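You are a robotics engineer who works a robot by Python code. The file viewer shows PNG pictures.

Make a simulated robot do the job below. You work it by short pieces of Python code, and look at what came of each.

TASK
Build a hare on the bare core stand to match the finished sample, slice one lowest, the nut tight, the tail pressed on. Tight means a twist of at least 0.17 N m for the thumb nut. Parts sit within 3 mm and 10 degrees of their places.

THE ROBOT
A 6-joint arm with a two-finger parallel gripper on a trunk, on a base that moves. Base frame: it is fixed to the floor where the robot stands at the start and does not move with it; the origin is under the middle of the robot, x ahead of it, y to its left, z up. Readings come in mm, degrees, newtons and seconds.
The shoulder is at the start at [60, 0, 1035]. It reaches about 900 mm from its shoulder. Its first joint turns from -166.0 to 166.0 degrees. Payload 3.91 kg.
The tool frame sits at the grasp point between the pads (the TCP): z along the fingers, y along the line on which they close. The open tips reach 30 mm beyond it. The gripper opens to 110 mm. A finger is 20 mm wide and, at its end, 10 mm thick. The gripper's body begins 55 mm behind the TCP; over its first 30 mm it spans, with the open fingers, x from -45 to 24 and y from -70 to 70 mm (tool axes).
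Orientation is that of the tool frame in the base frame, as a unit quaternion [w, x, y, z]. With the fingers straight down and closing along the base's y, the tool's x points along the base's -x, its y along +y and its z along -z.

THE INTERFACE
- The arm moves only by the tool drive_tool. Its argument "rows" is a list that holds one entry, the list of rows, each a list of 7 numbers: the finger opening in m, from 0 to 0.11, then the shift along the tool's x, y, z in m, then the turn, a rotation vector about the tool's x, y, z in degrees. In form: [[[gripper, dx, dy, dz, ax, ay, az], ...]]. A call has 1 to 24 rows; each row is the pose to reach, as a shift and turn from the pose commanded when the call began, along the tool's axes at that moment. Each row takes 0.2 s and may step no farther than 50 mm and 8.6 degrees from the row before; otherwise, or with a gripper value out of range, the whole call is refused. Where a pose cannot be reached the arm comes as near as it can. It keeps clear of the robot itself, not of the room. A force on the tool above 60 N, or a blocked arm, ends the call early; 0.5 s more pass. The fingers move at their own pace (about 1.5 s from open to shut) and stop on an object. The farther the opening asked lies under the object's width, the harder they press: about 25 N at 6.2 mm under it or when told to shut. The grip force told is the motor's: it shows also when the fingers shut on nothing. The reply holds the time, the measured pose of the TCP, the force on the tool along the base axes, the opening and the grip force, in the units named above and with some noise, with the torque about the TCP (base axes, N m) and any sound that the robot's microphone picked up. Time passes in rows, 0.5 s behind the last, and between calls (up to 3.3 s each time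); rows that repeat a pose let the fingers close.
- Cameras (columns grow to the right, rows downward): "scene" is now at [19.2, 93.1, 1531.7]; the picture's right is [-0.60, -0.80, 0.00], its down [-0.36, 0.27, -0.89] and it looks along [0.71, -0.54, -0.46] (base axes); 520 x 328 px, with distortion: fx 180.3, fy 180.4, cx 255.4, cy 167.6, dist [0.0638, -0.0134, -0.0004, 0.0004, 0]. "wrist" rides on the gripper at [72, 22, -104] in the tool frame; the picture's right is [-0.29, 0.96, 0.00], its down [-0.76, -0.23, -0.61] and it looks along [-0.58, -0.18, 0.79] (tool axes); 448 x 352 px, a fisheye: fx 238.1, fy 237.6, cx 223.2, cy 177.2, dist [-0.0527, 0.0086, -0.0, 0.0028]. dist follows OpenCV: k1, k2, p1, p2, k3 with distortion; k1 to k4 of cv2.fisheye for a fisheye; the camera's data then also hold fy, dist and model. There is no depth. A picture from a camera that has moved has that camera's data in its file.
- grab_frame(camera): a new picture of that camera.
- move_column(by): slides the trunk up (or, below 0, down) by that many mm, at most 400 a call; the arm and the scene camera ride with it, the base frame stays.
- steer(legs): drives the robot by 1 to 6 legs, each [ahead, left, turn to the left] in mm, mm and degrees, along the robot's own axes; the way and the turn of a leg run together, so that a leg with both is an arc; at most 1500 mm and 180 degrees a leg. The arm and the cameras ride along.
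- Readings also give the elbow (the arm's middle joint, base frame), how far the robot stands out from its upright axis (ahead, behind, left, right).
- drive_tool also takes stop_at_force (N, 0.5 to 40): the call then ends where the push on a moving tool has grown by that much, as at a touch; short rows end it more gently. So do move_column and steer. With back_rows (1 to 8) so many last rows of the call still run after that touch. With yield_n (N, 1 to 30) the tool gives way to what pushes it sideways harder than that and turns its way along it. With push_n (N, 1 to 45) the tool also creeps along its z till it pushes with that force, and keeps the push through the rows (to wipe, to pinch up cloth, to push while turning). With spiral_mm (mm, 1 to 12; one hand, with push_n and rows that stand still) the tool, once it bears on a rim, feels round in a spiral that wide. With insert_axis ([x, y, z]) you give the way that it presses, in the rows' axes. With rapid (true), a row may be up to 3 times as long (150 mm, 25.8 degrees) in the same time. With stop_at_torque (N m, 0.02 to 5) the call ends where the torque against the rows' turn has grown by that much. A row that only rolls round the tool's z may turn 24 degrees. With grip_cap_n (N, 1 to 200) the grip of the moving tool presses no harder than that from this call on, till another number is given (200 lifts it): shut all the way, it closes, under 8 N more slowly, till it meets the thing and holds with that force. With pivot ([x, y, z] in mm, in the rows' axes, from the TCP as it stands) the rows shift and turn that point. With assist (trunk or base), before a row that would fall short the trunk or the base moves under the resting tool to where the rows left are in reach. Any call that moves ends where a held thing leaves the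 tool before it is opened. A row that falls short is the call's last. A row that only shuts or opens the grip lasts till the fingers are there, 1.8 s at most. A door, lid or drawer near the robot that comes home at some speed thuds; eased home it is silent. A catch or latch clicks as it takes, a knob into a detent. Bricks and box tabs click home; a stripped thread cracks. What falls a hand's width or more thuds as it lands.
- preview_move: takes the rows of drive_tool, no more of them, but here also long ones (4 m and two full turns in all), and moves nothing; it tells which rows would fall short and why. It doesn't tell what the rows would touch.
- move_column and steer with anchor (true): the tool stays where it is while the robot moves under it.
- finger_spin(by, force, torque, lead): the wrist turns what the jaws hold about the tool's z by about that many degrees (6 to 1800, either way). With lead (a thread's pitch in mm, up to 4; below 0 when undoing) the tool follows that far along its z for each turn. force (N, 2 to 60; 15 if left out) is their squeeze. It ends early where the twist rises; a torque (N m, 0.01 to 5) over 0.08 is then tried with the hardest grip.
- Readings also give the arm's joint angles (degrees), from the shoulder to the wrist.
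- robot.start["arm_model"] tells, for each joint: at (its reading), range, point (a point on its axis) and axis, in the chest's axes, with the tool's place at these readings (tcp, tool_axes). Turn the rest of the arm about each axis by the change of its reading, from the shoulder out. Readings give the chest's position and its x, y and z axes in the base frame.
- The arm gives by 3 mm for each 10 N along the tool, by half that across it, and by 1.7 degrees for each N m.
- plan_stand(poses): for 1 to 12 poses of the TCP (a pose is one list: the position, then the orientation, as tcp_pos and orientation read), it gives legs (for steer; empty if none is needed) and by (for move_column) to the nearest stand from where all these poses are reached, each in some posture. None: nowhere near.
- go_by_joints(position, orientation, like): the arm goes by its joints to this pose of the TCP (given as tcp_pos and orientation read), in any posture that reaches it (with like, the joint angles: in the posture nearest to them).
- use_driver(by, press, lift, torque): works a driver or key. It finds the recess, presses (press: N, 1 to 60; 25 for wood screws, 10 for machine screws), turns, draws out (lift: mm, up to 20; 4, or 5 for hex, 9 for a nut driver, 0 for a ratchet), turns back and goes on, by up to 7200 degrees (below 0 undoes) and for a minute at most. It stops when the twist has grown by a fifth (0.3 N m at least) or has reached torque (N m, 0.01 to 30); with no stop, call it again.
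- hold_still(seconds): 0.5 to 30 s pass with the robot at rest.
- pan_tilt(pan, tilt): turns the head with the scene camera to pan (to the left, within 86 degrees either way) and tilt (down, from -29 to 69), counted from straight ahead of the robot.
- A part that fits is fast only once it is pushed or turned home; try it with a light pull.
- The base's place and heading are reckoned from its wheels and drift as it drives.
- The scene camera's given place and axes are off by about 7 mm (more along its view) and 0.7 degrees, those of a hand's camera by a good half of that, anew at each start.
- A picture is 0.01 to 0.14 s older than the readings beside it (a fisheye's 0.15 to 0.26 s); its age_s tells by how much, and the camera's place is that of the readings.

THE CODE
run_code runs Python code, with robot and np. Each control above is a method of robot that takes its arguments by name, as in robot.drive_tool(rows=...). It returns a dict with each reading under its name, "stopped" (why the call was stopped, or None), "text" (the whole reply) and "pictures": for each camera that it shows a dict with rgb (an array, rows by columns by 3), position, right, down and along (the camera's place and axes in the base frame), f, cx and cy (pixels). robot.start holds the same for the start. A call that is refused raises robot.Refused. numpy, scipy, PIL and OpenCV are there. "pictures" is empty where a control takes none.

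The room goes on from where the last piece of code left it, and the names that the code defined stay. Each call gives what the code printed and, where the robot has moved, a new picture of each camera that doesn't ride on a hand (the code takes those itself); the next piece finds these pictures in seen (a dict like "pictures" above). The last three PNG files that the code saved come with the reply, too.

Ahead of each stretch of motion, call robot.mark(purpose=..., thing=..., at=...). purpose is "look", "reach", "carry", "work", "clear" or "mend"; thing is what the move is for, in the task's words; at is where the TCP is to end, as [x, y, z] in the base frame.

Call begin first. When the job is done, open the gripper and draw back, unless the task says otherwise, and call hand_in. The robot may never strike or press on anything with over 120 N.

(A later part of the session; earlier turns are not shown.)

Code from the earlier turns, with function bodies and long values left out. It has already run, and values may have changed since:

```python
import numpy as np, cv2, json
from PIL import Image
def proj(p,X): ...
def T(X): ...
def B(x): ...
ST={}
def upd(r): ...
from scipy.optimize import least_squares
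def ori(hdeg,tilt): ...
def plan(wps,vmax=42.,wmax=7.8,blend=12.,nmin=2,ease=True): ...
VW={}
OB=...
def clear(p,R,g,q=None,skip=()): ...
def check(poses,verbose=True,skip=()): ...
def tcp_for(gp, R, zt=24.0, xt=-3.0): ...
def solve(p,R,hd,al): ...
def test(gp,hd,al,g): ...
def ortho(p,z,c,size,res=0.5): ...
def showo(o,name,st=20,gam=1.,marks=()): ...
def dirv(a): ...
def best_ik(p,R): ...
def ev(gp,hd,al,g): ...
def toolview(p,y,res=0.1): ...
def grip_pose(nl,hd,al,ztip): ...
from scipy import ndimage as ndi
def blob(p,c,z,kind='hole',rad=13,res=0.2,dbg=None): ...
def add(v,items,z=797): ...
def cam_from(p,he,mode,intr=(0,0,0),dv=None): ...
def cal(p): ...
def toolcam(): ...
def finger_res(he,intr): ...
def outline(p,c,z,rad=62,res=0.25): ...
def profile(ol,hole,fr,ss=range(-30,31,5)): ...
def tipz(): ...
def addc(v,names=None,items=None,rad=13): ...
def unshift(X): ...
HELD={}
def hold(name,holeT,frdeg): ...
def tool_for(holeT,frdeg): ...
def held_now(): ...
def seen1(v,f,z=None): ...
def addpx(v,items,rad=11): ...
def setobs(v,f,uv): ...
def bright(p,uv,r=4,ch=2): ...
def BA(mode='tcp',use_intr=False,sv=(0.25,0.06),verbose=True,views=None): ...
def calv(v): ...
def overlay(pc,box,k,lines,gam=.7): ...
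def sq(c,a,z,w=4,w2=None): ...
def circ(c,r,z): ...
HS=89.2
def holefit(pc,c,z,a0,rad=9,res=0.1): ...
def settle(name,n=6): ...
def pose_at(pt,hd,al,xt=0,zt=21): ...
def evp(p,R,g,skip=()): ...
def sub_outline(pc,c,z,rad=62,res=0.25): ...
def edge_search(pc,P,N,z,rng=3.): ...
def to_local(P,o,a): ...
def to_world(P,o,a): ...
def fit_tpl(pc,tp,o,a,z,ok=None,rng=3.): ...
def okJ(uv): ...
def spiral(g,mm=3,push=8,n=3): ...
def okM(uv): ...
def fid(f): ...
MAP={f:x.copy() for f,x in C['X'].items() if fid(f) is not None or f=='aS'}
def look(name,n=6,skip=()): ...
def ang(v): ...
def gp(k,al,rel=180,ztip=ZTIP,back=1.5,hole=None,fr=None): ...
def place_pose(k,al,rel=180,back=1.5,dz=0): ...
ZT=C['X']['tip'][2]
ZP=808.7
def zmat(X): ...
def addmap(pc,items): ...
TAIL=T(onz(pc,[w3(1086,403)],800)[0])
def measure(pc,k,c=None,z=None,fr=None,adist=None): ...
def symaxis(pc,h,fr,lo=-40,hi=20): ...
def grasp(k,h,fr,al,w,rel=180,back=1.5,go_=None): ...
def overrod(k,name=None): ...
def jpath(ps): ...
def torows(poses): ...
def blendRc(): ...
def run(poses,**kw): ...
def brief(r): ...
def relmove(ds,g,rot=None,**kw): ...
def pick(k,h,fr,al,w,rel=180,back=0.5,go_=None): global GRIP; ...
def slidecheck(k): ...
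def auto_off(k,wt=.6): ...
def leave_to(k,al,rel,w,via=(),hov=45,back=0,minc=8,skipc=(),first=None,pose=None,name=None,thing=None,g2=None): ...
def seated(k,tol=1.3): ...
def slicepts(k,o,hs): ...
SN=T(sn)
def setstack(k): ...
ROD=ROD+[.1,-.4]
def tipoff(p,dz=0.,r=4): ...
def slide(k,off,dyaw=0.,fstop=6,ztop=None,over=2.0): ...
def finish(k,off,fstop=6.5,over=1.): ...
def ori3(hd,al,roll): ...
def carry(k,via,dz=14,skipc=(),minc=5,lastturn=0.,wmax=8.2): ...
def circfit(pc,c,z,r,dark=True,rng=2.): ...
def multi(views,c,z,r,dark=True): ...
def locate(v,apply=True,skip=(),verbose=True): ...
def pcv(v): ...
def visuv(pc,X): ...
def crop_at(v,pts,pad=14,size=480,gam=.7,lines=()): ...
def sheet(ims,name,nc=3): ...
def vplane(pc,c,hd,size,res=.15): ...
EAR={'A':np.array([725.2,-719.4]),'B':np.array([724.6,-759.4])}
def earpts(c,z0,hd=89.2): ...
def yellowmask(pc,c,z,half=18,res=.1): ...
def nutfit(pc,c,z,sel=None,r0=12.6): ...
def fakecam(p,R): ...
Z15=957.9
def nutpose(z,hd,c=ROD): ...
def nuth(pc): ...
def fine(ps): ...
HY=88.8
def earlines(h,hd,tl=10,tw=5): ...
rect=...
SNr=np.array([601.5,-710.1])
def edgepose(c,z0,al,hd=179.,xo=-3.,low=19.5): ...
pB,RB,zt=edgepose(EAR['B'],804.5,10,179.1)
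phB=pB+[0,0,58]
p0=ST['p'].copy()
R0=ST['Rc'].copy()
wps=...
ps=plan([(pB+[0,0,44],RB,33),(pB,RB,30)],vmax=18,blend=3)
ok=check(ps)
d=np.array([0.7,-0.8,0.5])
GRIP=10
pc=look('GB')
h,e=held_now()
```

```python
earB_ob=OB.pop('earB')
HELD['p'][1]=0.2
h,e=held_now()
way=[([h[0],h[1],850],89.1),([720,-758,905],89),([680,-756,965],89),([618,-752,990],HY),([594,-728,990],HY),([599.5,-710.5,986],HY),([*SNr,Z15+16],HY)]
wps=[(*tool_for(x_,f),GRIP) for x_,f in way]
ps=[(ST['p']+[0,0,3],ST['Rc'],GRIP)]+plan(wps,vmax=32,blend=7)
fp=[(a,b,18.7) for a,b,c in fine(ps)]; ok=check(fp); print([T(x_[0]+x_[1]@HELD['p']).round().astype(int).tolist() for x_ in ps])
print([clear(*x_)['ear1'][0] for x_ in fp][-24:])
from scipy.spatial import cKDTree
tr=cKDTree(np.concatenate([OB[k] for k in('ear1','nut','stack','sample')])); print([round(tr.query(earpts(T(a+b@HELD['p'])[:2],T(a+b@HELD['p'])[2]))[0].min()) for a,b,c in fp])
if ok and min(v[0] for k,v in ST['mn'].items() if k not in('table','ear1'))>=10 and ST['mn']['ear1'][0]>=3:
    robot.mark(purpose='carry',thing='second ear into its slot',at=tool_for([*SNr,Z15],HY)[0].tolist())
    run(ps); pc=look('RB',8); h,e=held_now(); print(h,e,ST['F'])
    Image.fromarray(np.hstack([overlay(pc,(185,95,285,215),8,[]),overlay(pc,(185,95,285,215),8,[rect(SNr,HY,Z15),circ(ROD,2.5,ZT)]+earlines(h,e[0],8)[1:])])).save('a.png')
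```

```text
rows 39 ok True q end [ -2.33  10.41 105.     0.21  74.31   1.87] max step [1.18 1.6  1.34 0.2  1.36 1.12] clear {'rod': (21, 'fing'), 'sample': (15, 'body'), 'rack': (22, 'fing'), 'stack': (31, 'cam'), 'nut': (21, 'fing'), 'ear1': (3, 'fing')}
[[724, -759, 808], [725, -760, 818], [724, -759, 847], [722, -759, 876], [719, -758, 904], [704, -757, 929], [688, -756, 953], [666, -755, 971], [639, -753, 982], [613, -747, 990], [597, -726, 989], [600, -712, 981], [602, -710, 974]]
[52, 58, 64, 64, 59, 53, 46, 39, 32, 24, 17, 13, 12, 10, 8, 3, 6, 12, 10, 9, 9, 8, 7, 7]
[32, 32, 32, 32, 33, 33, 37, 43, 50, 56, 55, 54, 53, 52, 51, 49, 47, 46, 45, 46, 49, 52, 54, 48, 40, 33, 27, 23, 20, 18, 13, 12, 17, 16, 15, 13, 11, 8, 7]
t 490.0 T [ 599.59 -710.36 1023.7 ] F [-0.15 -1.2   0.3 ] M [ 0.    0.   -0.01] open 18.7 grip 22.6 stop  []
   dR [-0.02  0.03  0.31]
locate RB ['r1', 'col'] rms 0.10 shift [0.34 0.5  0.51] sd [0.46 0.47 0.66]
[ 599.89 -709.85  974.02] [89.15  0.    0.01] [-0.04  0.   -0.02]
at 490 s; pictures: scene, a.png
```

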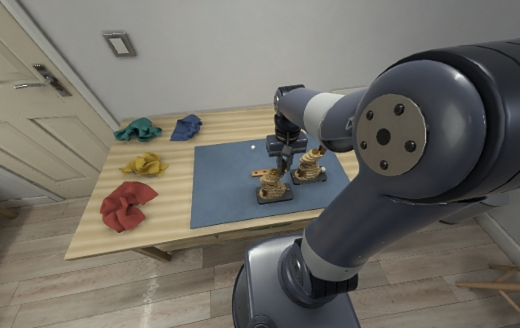

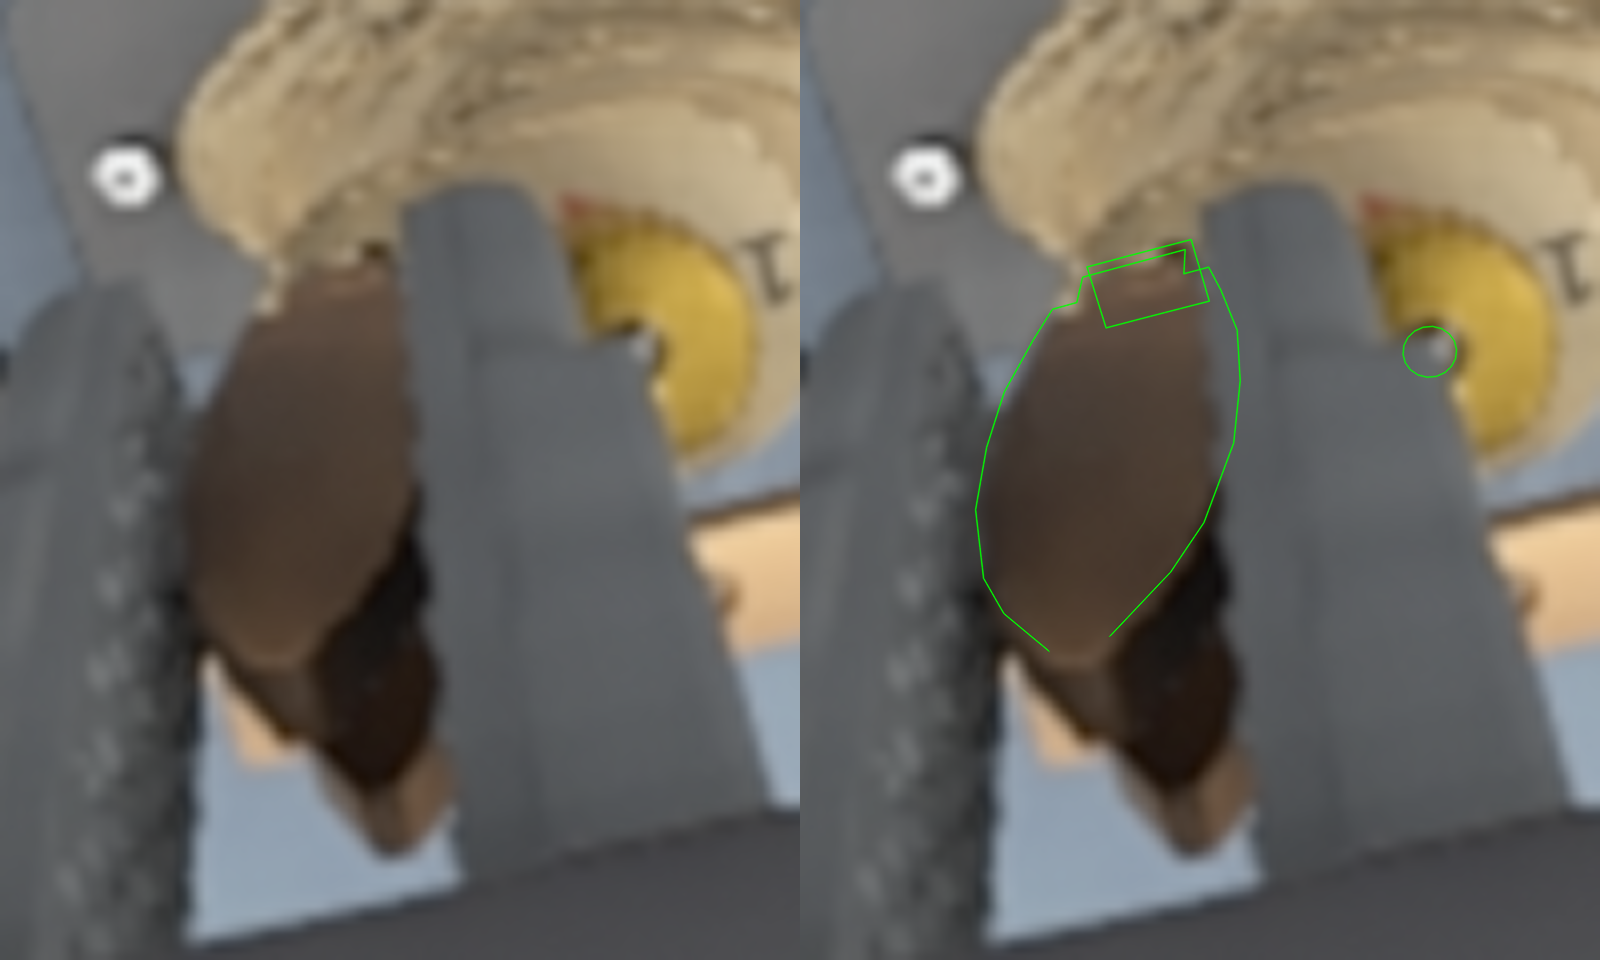

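```python
off=np.array([1.55,-0.25])
r=relmove([(off[0],off[1],-z) for z in (1,3.5,5.5,7,8.5,10,12,14,15.3,16.3,17.3,18.1)],GRIP,rot=[[0,0,-.3]]*12,stop_at_force=6)
pc=look('SB',8); h,e=held_now(); print(h,e,ST['F'])
Image.fromarray(np.hstack([overlay(pc,(185,95,285,225),7,[]),overlay(pc,(185,95,285,225),7,[rect(SNr,HY,Z15),circ(ROD,2.5,ZT)]+earlines(h,e[0],8)[1:])])).save('a.png')
```

```text
t 492.5 T [ 601.92 -710.97 1016.3 ] F [0.26 1.95 2.5 ] M [0.08 0.01 0.03] open 18.7 grip 22.5 stop stopped in row 7: the force on the tool changed by as much as was aske []
   dR [ 0.16 -0.04  0.08]
locate SB ['r1', 'col'] rms 0.06 shift [-0.11  0.09  0.36] sd [0.45 0.44 0.62]
[ 601.81 -710.72  966.27] [88.63 -0.04  0.17] [-0.86  1.16  1.28]
at 493 s; pictures: scene, a.png
```

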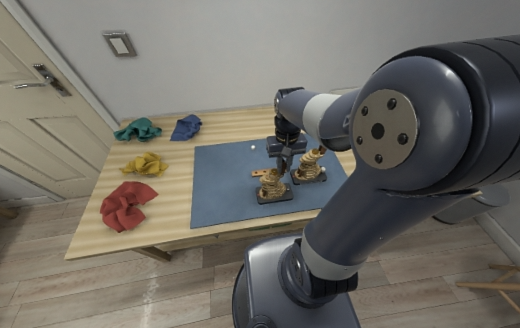

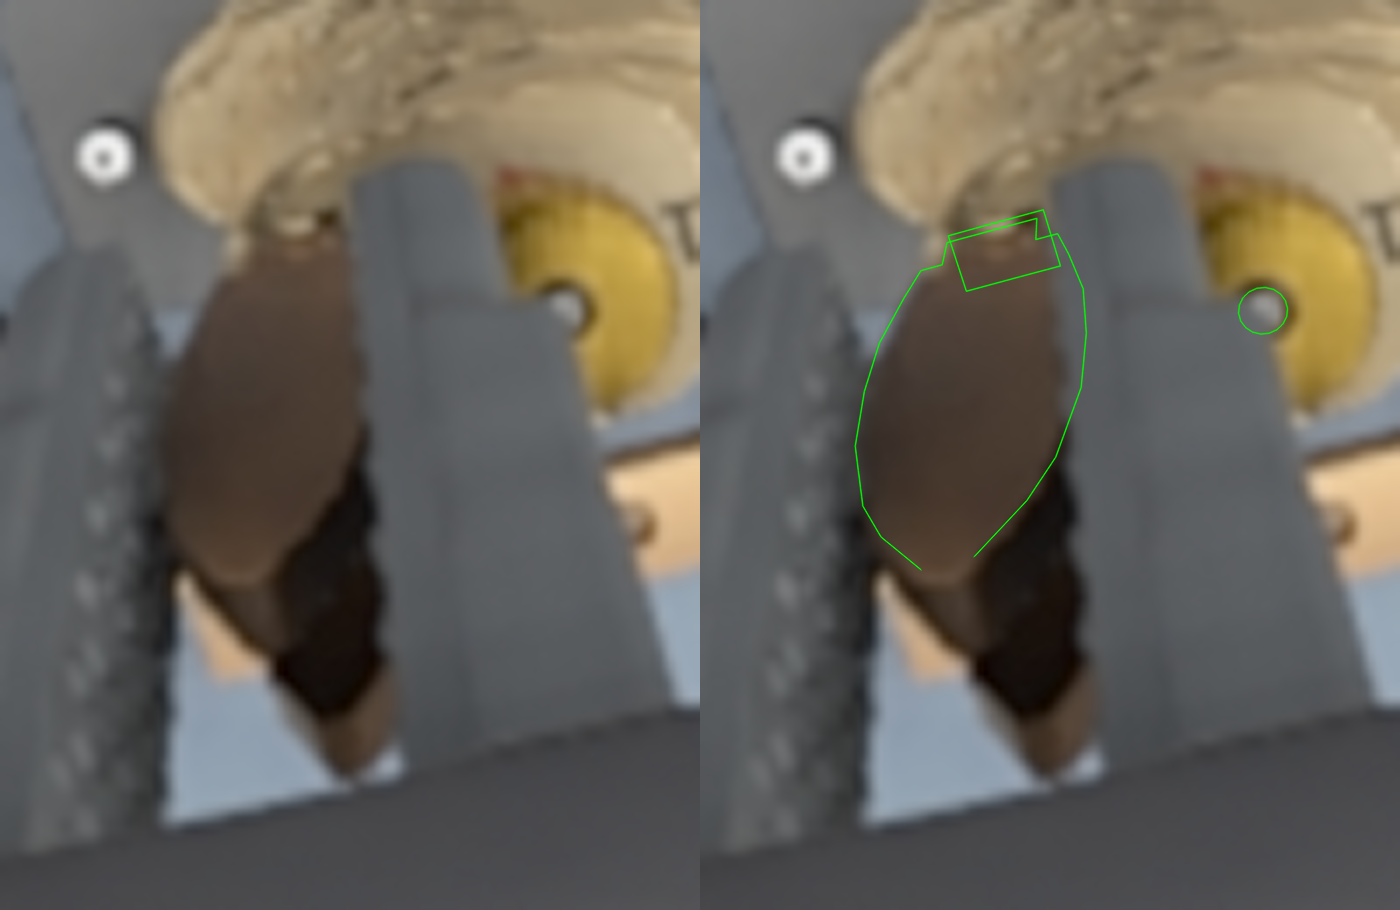

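```python
a=showo(ortho(cal(VW['SB']),Z15,[604,-706],(36,46),.06),None,5,gam=.8,marks=[np.array(rect(SNr,HY,Z15))[:,:2]])
b=showo(ortho(cal(VW['RB']),Z15,[604,-706],(36,46),.06),None,5,gam=.8,marks=[np.array(rect(SNr,HY,Z15))[:,:2]])
Image.fromarray(np.hstack([a,b])).save('a.png')
```

```text
at 493 s; pictures: a.png
```

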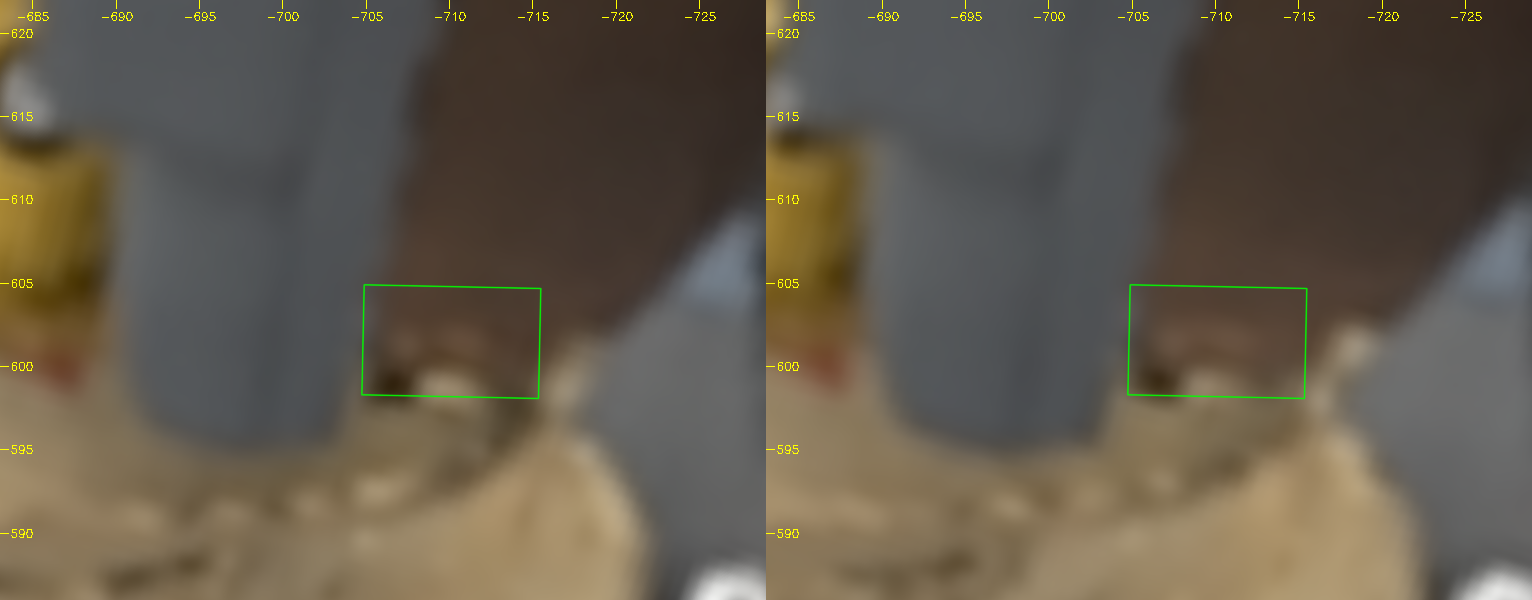

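```python
off=np.array([-0.8,0.65])
r=relmove([(off[0],off[1],-z) for z in (-0.3,0.7,2,4,6,7.5,8.5,9.5,10.3)],GRIP,stop_at_force=6.5)
pc=look('SB2',8); h,e=held_now(); print(h,e,ST['F'])
Image.fromarray(np.hstack([overlay(pc,(185,95,285,225),7,[]),overlay(pc,(185,95,285,225),7,[rect(SNr,HY,Z15),circ(ROD,2.5,ZT)]+earlines(h,e[0],8)[1:])])).save('a.png')
```

```text
t 495.4 T [ 601.35 -711.32 1008.9 ] F [-0.34  2.32  1.3 ] M [ 0.09  0.06 -0.02] open 18.7 grip 23.6 stop stopped in row 9: the force on the tool changed by as much as was aske []
   dR [0.07 0.1  0.19]
locate SB2 ['r1', 'col'] rms 0.14 shift [0.18 1.16 0.24] sd [0.46 0.53 0.61]
[ 601.34 -709.97  958.75] [88.7   0.07  0.16] [-0.56  1.26  1.  ]
at 496 s; pictures: scene, a.png
```

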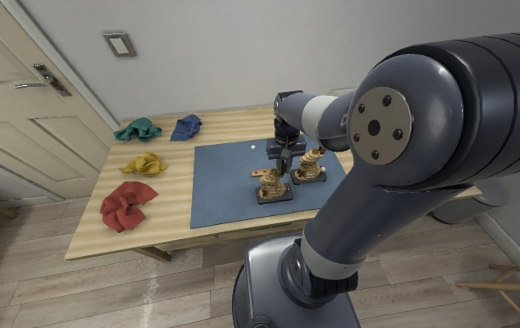

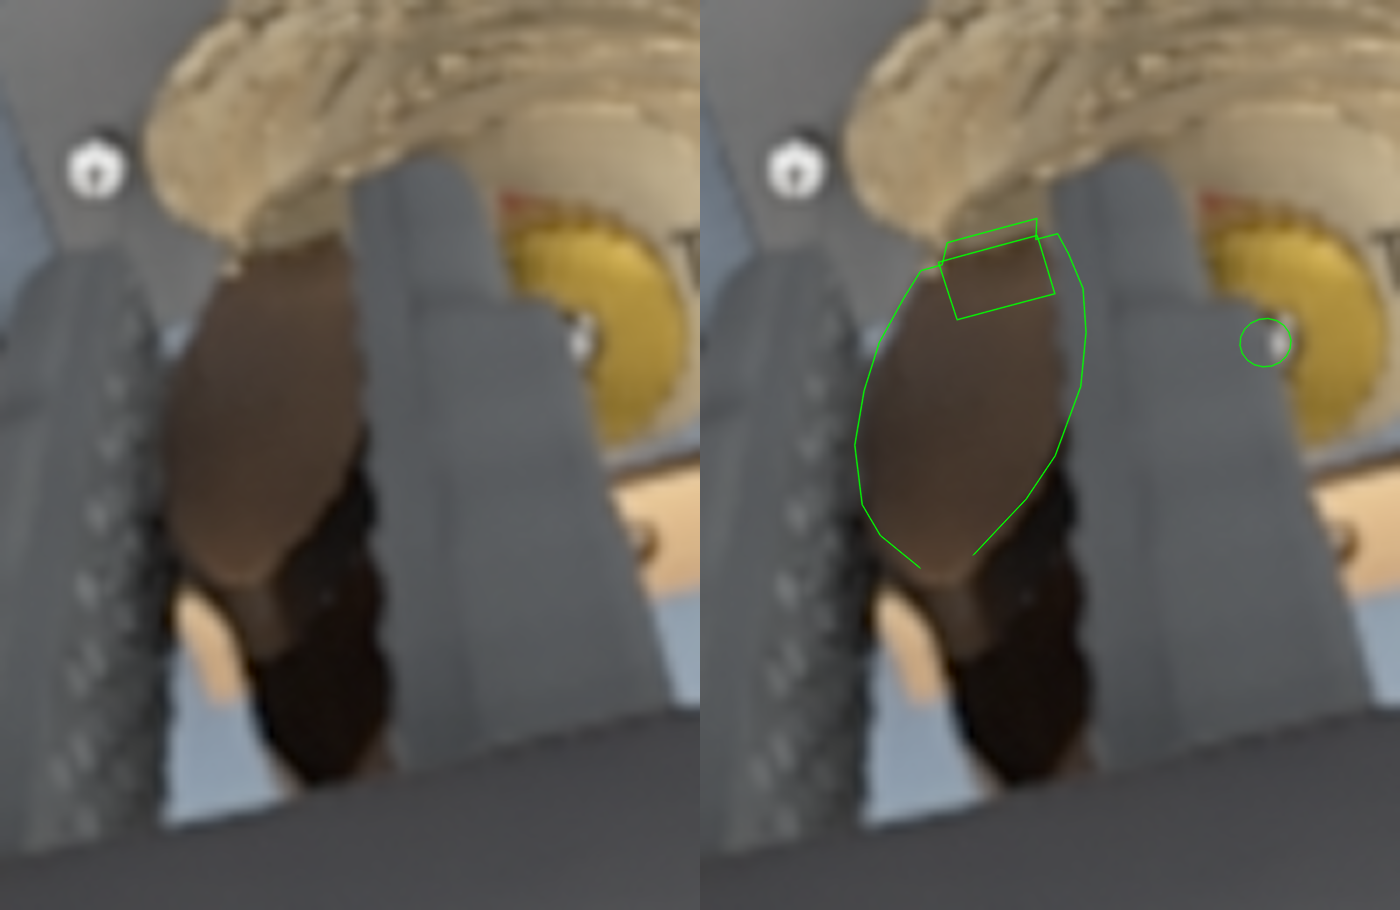

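```python
def nearest(X,n=6):
    L=[]
    for v in VW:
        if 'tcp' not in VW[v]: continue
        p_=pcv(v); a=visuv(p_,np.array(X,float))
        if a is not None:
            cp=T(p_['position']); L.append((round(np.linalg.norm(cp-X)),v,cp.round().tolist(),a.round().tolist()))
    L.sort(); return L[:n]
print(TAIL)
L=nearest([888.5,-651.7,800],14); print(L)
sheet([crop_at(l[1],[[888.5,-651.7,790],[888.5,-651.7,812]],pad=17,size=380,gam=.9) for l in L[:12]],'a.png',4)
L=nearest([672.3,-931,834],8); print(L)
sheet([crop_at(l[1],[[672.3,-931,810],[672.3,-931,845]],pad=18,size=380,gam=.9) for l in L[:8]],'b.png',4)
L=nearest([609.7,-756.8,828],8); print(L)
sheet([crop_at(l[1],[[609.7,-756.8,810],[609.7,-756.8,836]],pad=18,size=380,gam=.9) for l in L[:8]],'c.png',4)
```

```text
[ 888.48 -651.67  800.  ]
[(168, 'G2', [847.0, -732.0, 941.0], [382.0, 120.0]), (208, 'N2', [844.0, -734.0, 986.0], [362.0, 134.0]), (219, 'G4', [825.0, -803.0, 944.0], [434.0, 62.0]), (250, 'N4', [825.0, -803.0, 989.0], [407.0, 75.0]), (261, 'Gn', [696.0, -771.0, 930.0], [429.0, 174.0]), (273, 'Nn', [700.0, -771.0, 957.0], [416.0, 156.0]), (336, 'F4', [591.0, -645.0, 956.0], [25.0, 242.0]), (340, 'S7', [633.0, -682.0, 1022.0], [439.0, 67.0]), (341, 'S9', [633.0, -617.0, 1023.0], [432.0, 33.0]), (344, 'S2', [589.0, -654.0, 969.0], [32.0, 241.0]), (346, 'S8', [633.0, -683.0, 1032.0], [435.0, 67.0]), (350, 'S3', [590.0, -676.0, 982.0], [38.0, 235.0]), (362, 'S10', [631.0, -674.0, 1053.0], [425.0, 67.0]), (375, 'S12', [631.0, -672.0, 1072.0], [418.0, 70.0])]
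[(142, 'G6', [596.0, -978.0, 944.0], [408.0, 98.0]), (167, 'G8', [798.0, -935.0, 944.0], [80.0, 226.0]), (180, 'N6', [596.0, -979.0, 989.0], [374.0, 105.0]), (188, 'Gn', [696.0, -771.0, 930.0], [15.0, 170.0]), (202, 'N8', [799.0, -938.0, 991.0], [116.0, 209.0]), (204, 'Nn', [700.0, -771.0, 957.0], [33.0, 146.0]), (228, 'G4', [825.0, -803.0, 944.0], [8.0, 135.0]), (235, 'GB', [676.0, -738.0, 968.0], [25.0, 156.0])]
[(171, 'F4', [591.0, -645.0, 956.0], [201.0, 48.0]), (175, 'S3', [590.0, -676.0, 982.0], [204.0, 55.0]), (176, 'S2', [589.0, -654.0, 969.0], [204.0, 57.0]), (190, 'N15', [500.0, -823.0, 969.0], [347.0, 152.0]), (206, 'J3', [582.0, -641.0, 996.0], [106.0, 112.0]), (210, 'M2', [613.0, -631.0, 996.0], [104.0, 157.0]), (217, 'GA', [747.0, -653.0, 960.0], [112.0, 213.0]), (217, 'J2', [583.0, -638.0, 1007.0], [112.0, 110.0])]
at 496 s; pictures: a.png, b.png, c.png
```

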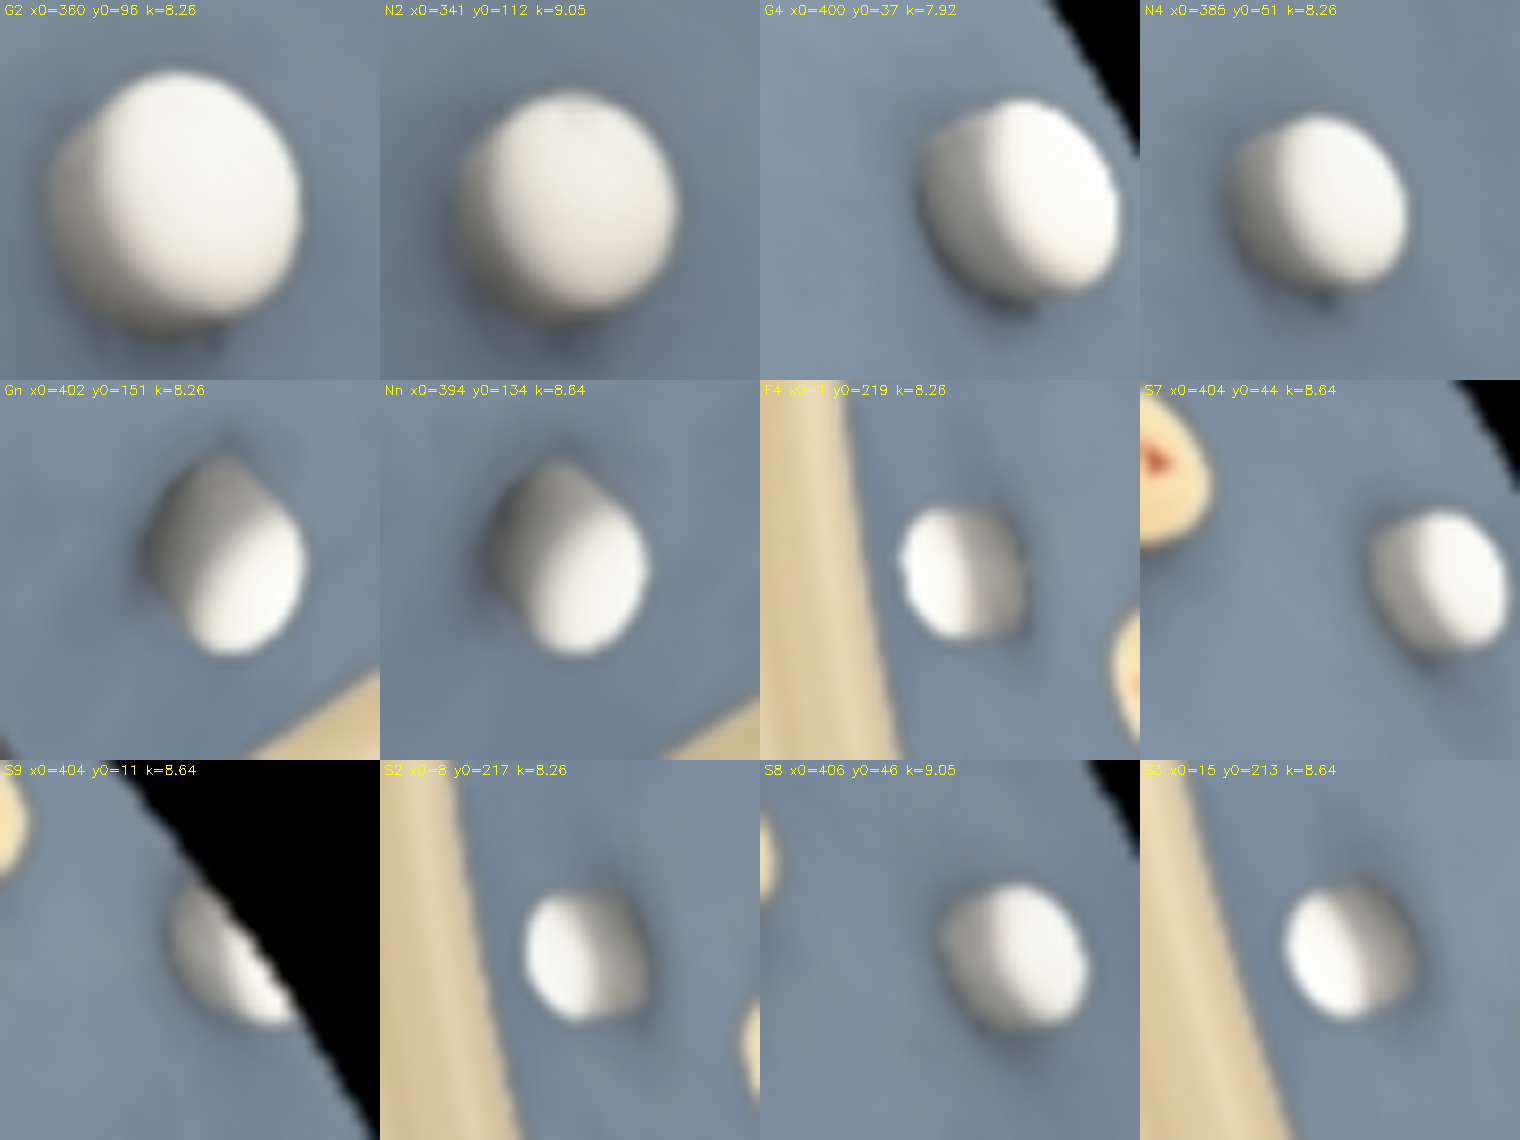

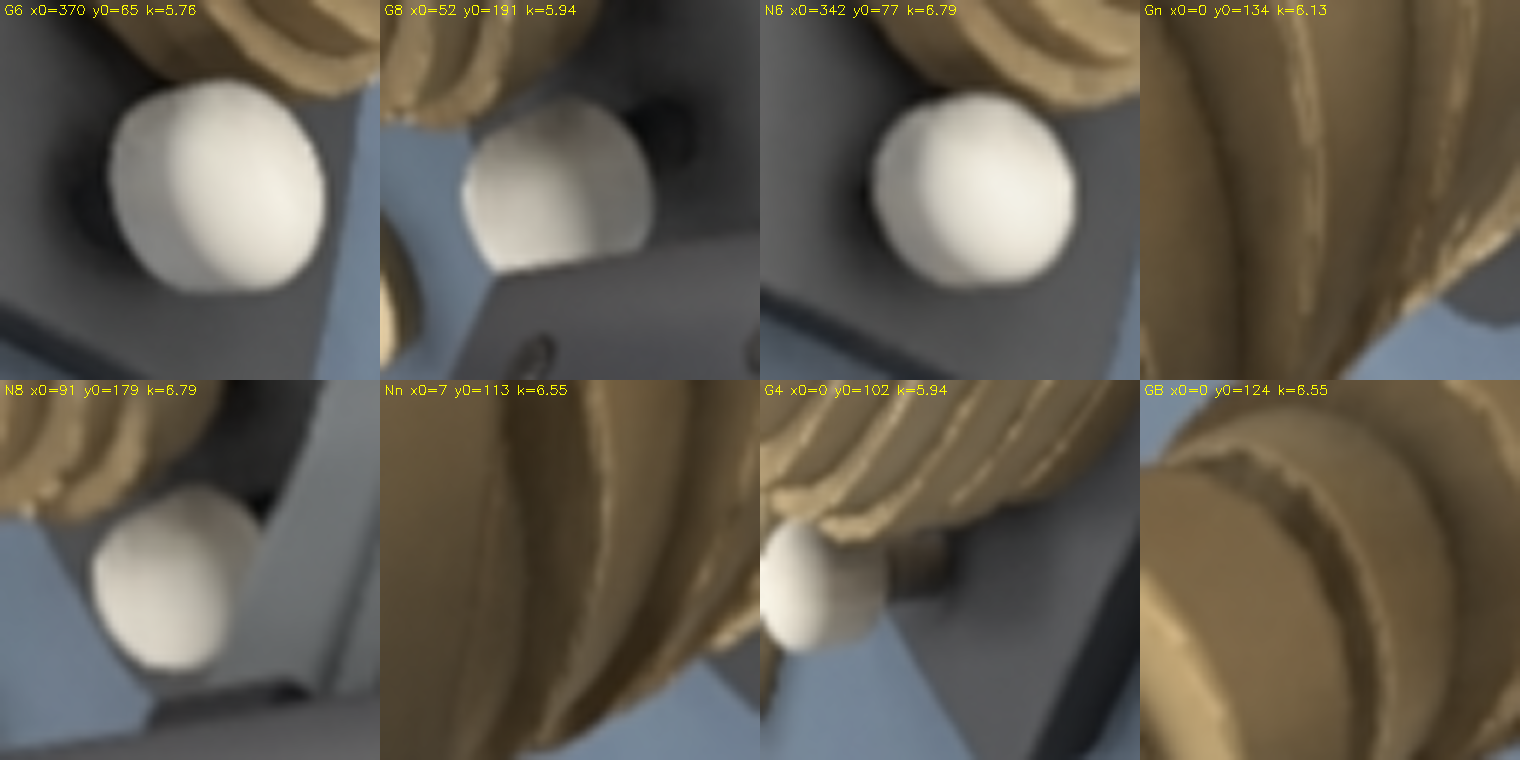

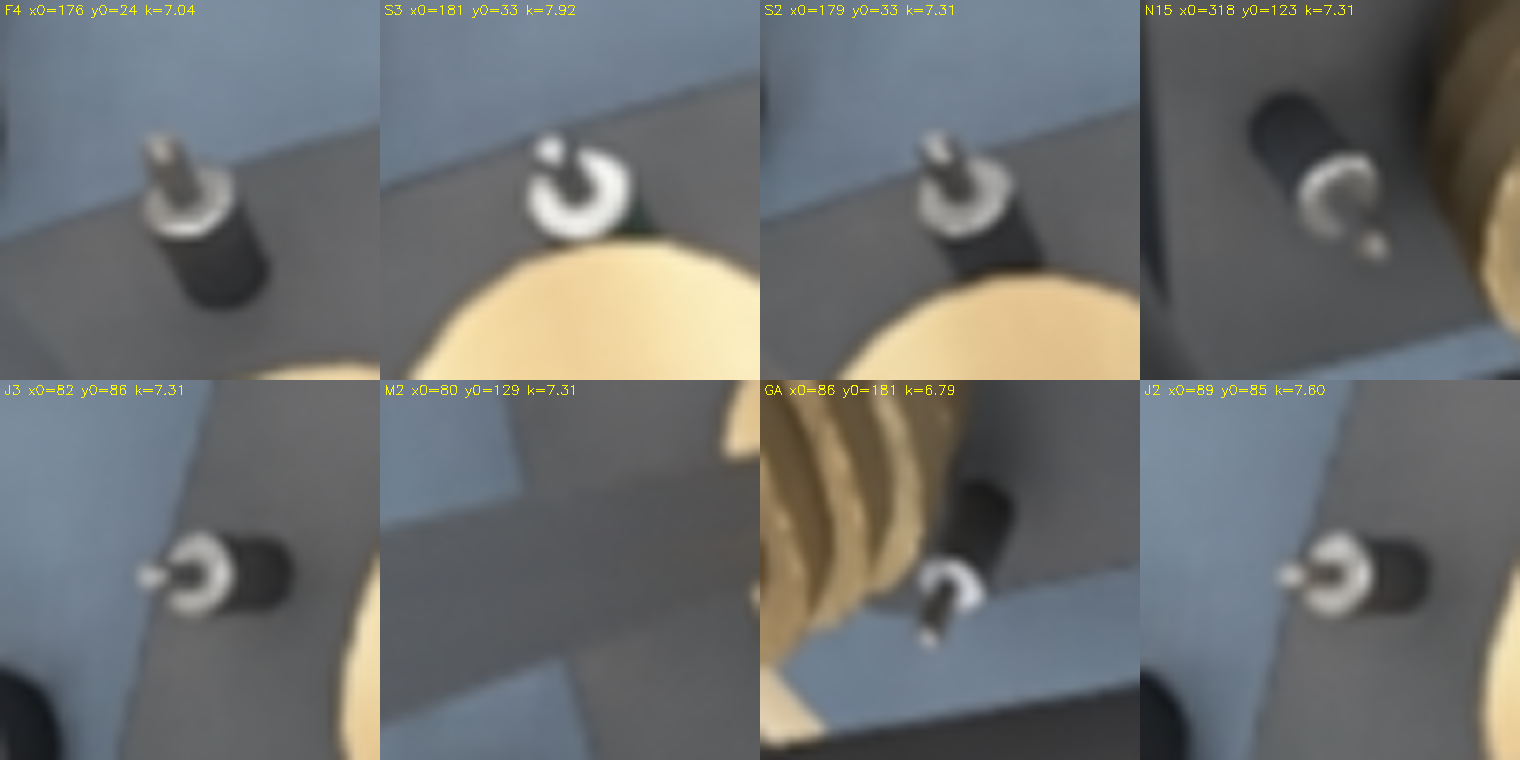

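```python
from scipy.spatial import ConvexHull
def tailpts(c,z0,r,hc,hd,n=48):
    a=np.linspace(0,2*np.pi,n,endpoint=False); P=[]
    for rr,z in [(r,0),(r,hc)]+[(r*np.cos(t),hc+hd*np.sin(t)) for t in np.linspace(.15,1.5,9)]:
        P.append(np.c_[c[0]+rr*np.cos(a),c[1]+rr*np.sin(a),np.full(n,z0+z)])
    return np.concatenate(P)
def sil(pc,P):
    uv=proj(pc,B(P)); H=ConvexHull(uv); return uv[H.vertices],H.equations
def tail_edges(pc,c,zc,col='mat',rmax=22):
    """silhouette points of the whitish tail against the blue mat"""
    u0=proj(pc,B([c[0],c[1],zc]))[0]; im=ndi.gaussian_filter(pc['rgb'].astype(float),(.5,.5,0)); f=im[...,0]-im[...,2]; E=[]
    for a in np.radians(np.arange(0,360,8)):
        ss=np.arange(0,rmax,.1); Q=u0+np.outer(ss,[np.cos(a),np.sin(a)])
        g=ndi.map_coordinates(f,[Q[:,1],Q[:,0]],order=1,mode='nearest')
        j=np.argmax(g<-14)
        if j==0: continue
        gi=g[max(j-28,0)]; go=g[min(j+22,len(g)-1)]; th=(gi+go)/2; k=max(j-28,0)+np.argmax(g[max(j-28,0):]<th); E.append(Q[k])
    return np.array(E)
vs=['G2','N2','G4','N4','Gn','Nn','F4','S7','S2','S8','S3']; PCs={v:pcv(v) for v in vs}; ED={v:tail_edges(PCs[v],TAIL,799) for v in vs}
def resid(x):
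    P=tailpts(x[:2],790.3,*x[2:5]); out=[]
    for i,v in enumerate(vs):
        _,eq=sil(PCs[v],P); E=ED[v]+x[5+2*i:7+2*i]; out.append((E@eq[:,:2].T+eq[:,2]).max(1)); out.append(x[5+2*i:7+2*i]*1.5)
    return np.concatenate(out)
o=least_squares(resid,np.r_[888.5,-651.7,10.5,12,6,np.zeros(2*len(vs))],loss='soft_l1',f_scale=.3); print(o.x.round(2),np.median(abs(o.fun)))
TS=o.x[2:5]; TC=o.x[:2]
def silcrop(v,c,z0,size=380,pad=17):
    pc=pcv(v); P=tailpts(c,z0,*TS); uv=proj(pc,B(P)); H=ConvexHull(uv); Pv=P[np.r_[H.vertices,H.vertices[0]]]
    return crop_at(v,[[c[0],c[1],z0],[c[0],c[1],z0+20]],pad=pad,size=size,gam=.9,lines=[Pv])
sheet([silcrop(v,TC,790.3) for v in vs[:4]]+[silcrop(v,(672.9,-931.2),823.1,pad=20) for v in('G6','N6','G8','G4')],'a.png',4)
```

```text
[ 888.87 -651.46   10.12   11.17    7.36    0.06    0.44   -0.17    0.05   -0.14    0.22   -0.04    0.01   -0.61    0.13    0.03    0.05    0.7     0.59
   -0.25   -0.05    0.28    0.55   -0.37    0.01    0.48    0.6 ] 0.09130598499308462
at 496 s; pictures: a.png
```

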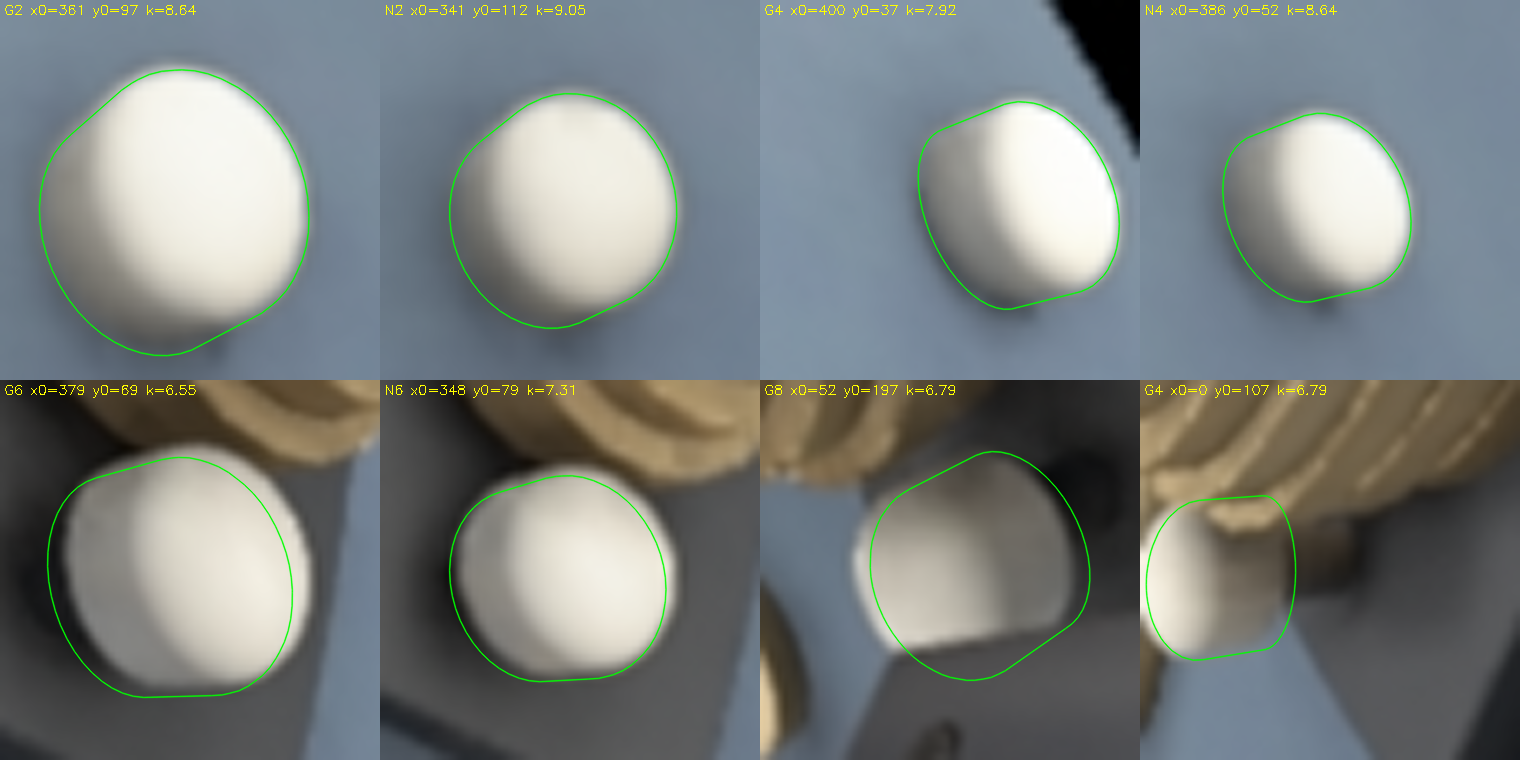

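```python
def postlines(c,zc=823.1,zp=834,rp=2,rc=5.3): return [circ(c,rc,zc),circ(c,rp,zp),circ(c,rc,ZP)]
ims=[crop_at(v,[[609.7,-756.8,810],[609.7,-756.8,836]],pad=9,size=380,gam=.8,lines=postlines((609.7,-756.8))) for v in('F4','S2','N15','GA','J3','MA','LA','S3')]
sheet(ims,'a.png',4)
sheet([silcrop(v,(672.8,-931.0),825.5,pad=20) for v in('G6','N6','G8','G4','N8','N4')],'b.png',3)
sheet([vplane(pcv('G4'),[672.8,-931,828],130,(50,50),.1),vplane(pcv('F4'),[609.7,-756.8,828],10,(50,50),.1),vplane(pcv('GA'),[609.7,-756.8,828],127,(50,50),.1)],'c.png')
```

```text
at 496 s; pictures: a.png, b.png, c.png
```

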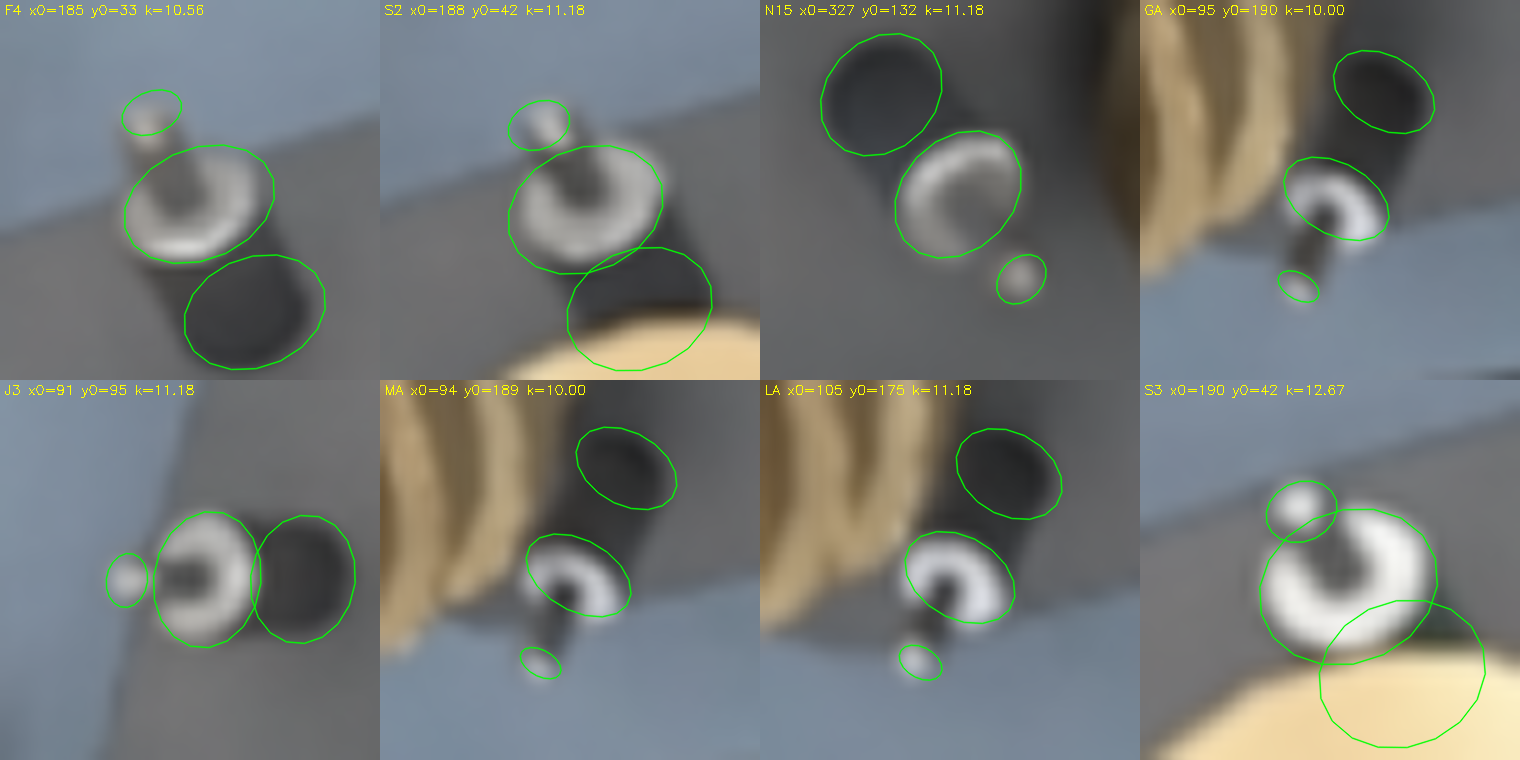

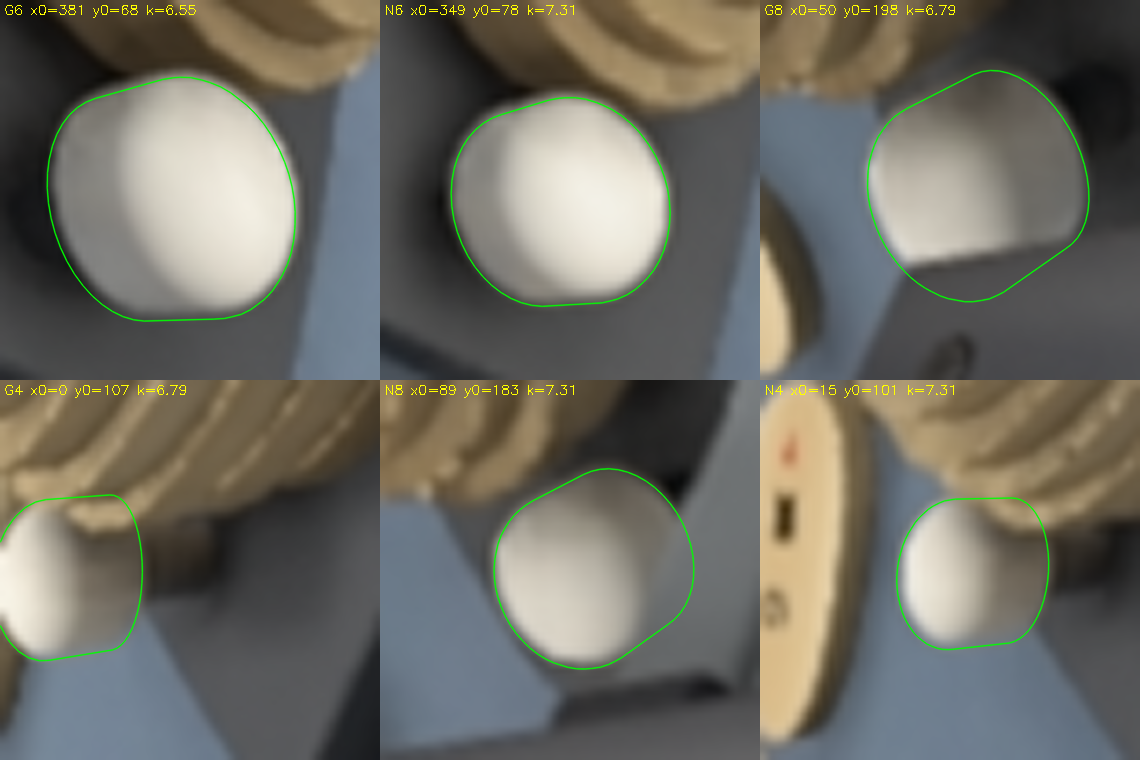

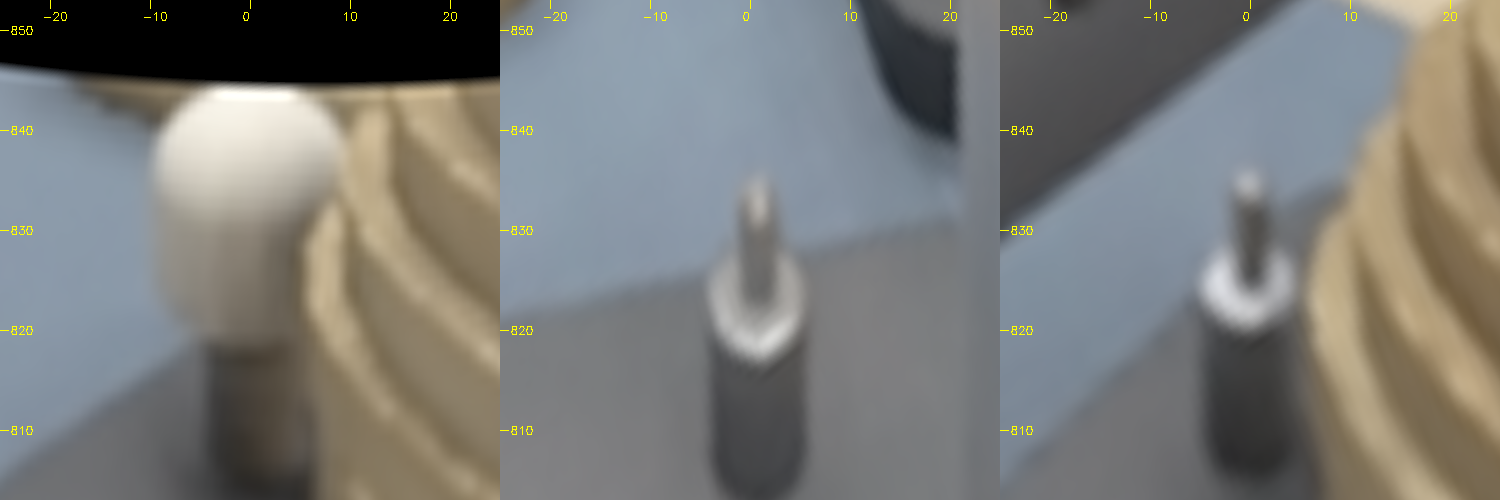

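```python
print(SN,MAP['aS'])
PIN=np.array([609.85,-756.8]); ZPIN=834.3; ZSEAT=824.8
OB['ear2']=earpts(SNr,Z15,HY)
hs=np.degrees(np.arctan2(MAP['aS'][1]+931.0,MAP['aS'][0]-672.8)); print(hs)
SNn=np.array(SN[:2],float)
samp=[slicepts(j,SNn,hs) for j in range(1,16)]+[earpts(SNn-25*dirv(hs)[:2]+s*9.05*dirv(hs+90)[:2],Z15,hs) for s in(1,-1)]+[OB['nut']+[*(SNn-ROD),0]]
OBsample_old=OB['sample']; OB['sample']=np.concatenate(samp+[OBsample_old[OBsample_old[:,2]<812],tailpts((672.8,-931),825,*TS,n=12)])
for j in range(1,16):
    P=slicepts(j,ROD,HS); print(j,P.min(0).round(1),P.max(0).round(1),len(P))
ln=[]
for j in (9,10,11,12,13,14,15):
    P=slicepts(j,SNn,hs); P=P[P[:,2]>P[:,2].max()-.1]; ln+=[[p] for p in P[::2]]
Image.fromarray(np.hstack([overlay(cal(VW['Nn']),(0,20,170,260),4,ln),overlay(cal(VW['F2']),(90,0,260,240),4,ln)])).save('a.png')
```

```text
[ 674.33 -859.78  970.77] [ 675.01 -802.44  808.67]
89.0149095590994
1 [ 581.5 -735.4  808.7] [ 640.5 -632.4  818.7] 132
2 [ 582.  -742.4  818.7] [ 640.  -662.4  828.7] 132
3 [ 583.  -744.4  828.7] [ 639.  -662.4  838.7] 132
4 [ 584.  -740.4  838.7] [ 638.  -661.4  848.7] 132
5 [ 586.  -735.4  848.7] [ 636.  -660.4  858.7] 132
6 [ 588.  -728.4  858.7] [ 634.  -659.4  868.7] 132
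7 [ 589.  -720.4  868.7] [ 633.  -641.4  878.7] 132
8 [ 591.  -712.4  878.7] [ 631.  -644.4  888.7] 132
9 [ 594.  -705.4  888.7] [ 628.  -656.4  898.7] 132
10 [ 597.  -699.4  898.7] [ 625.  -665.4  908.7] 132
11 [ 596.  -700.4  908.7] [ 626.  -649.4  918.7] 132
12 [ 593.  -703.4  918.7] [ 629.  -632.4  928.7] 132
13 [ 590.  -707.4  928.7] [ 632.  -640.4  938.7] 132
14 [ 591.  -712.4  938.7] [ 631.  -653.4  948.7] 132
15 [ 591.  -721.4  948.7] [ 631.  -665.4  958.7] 132
at 496 s; pictures: a.png
```

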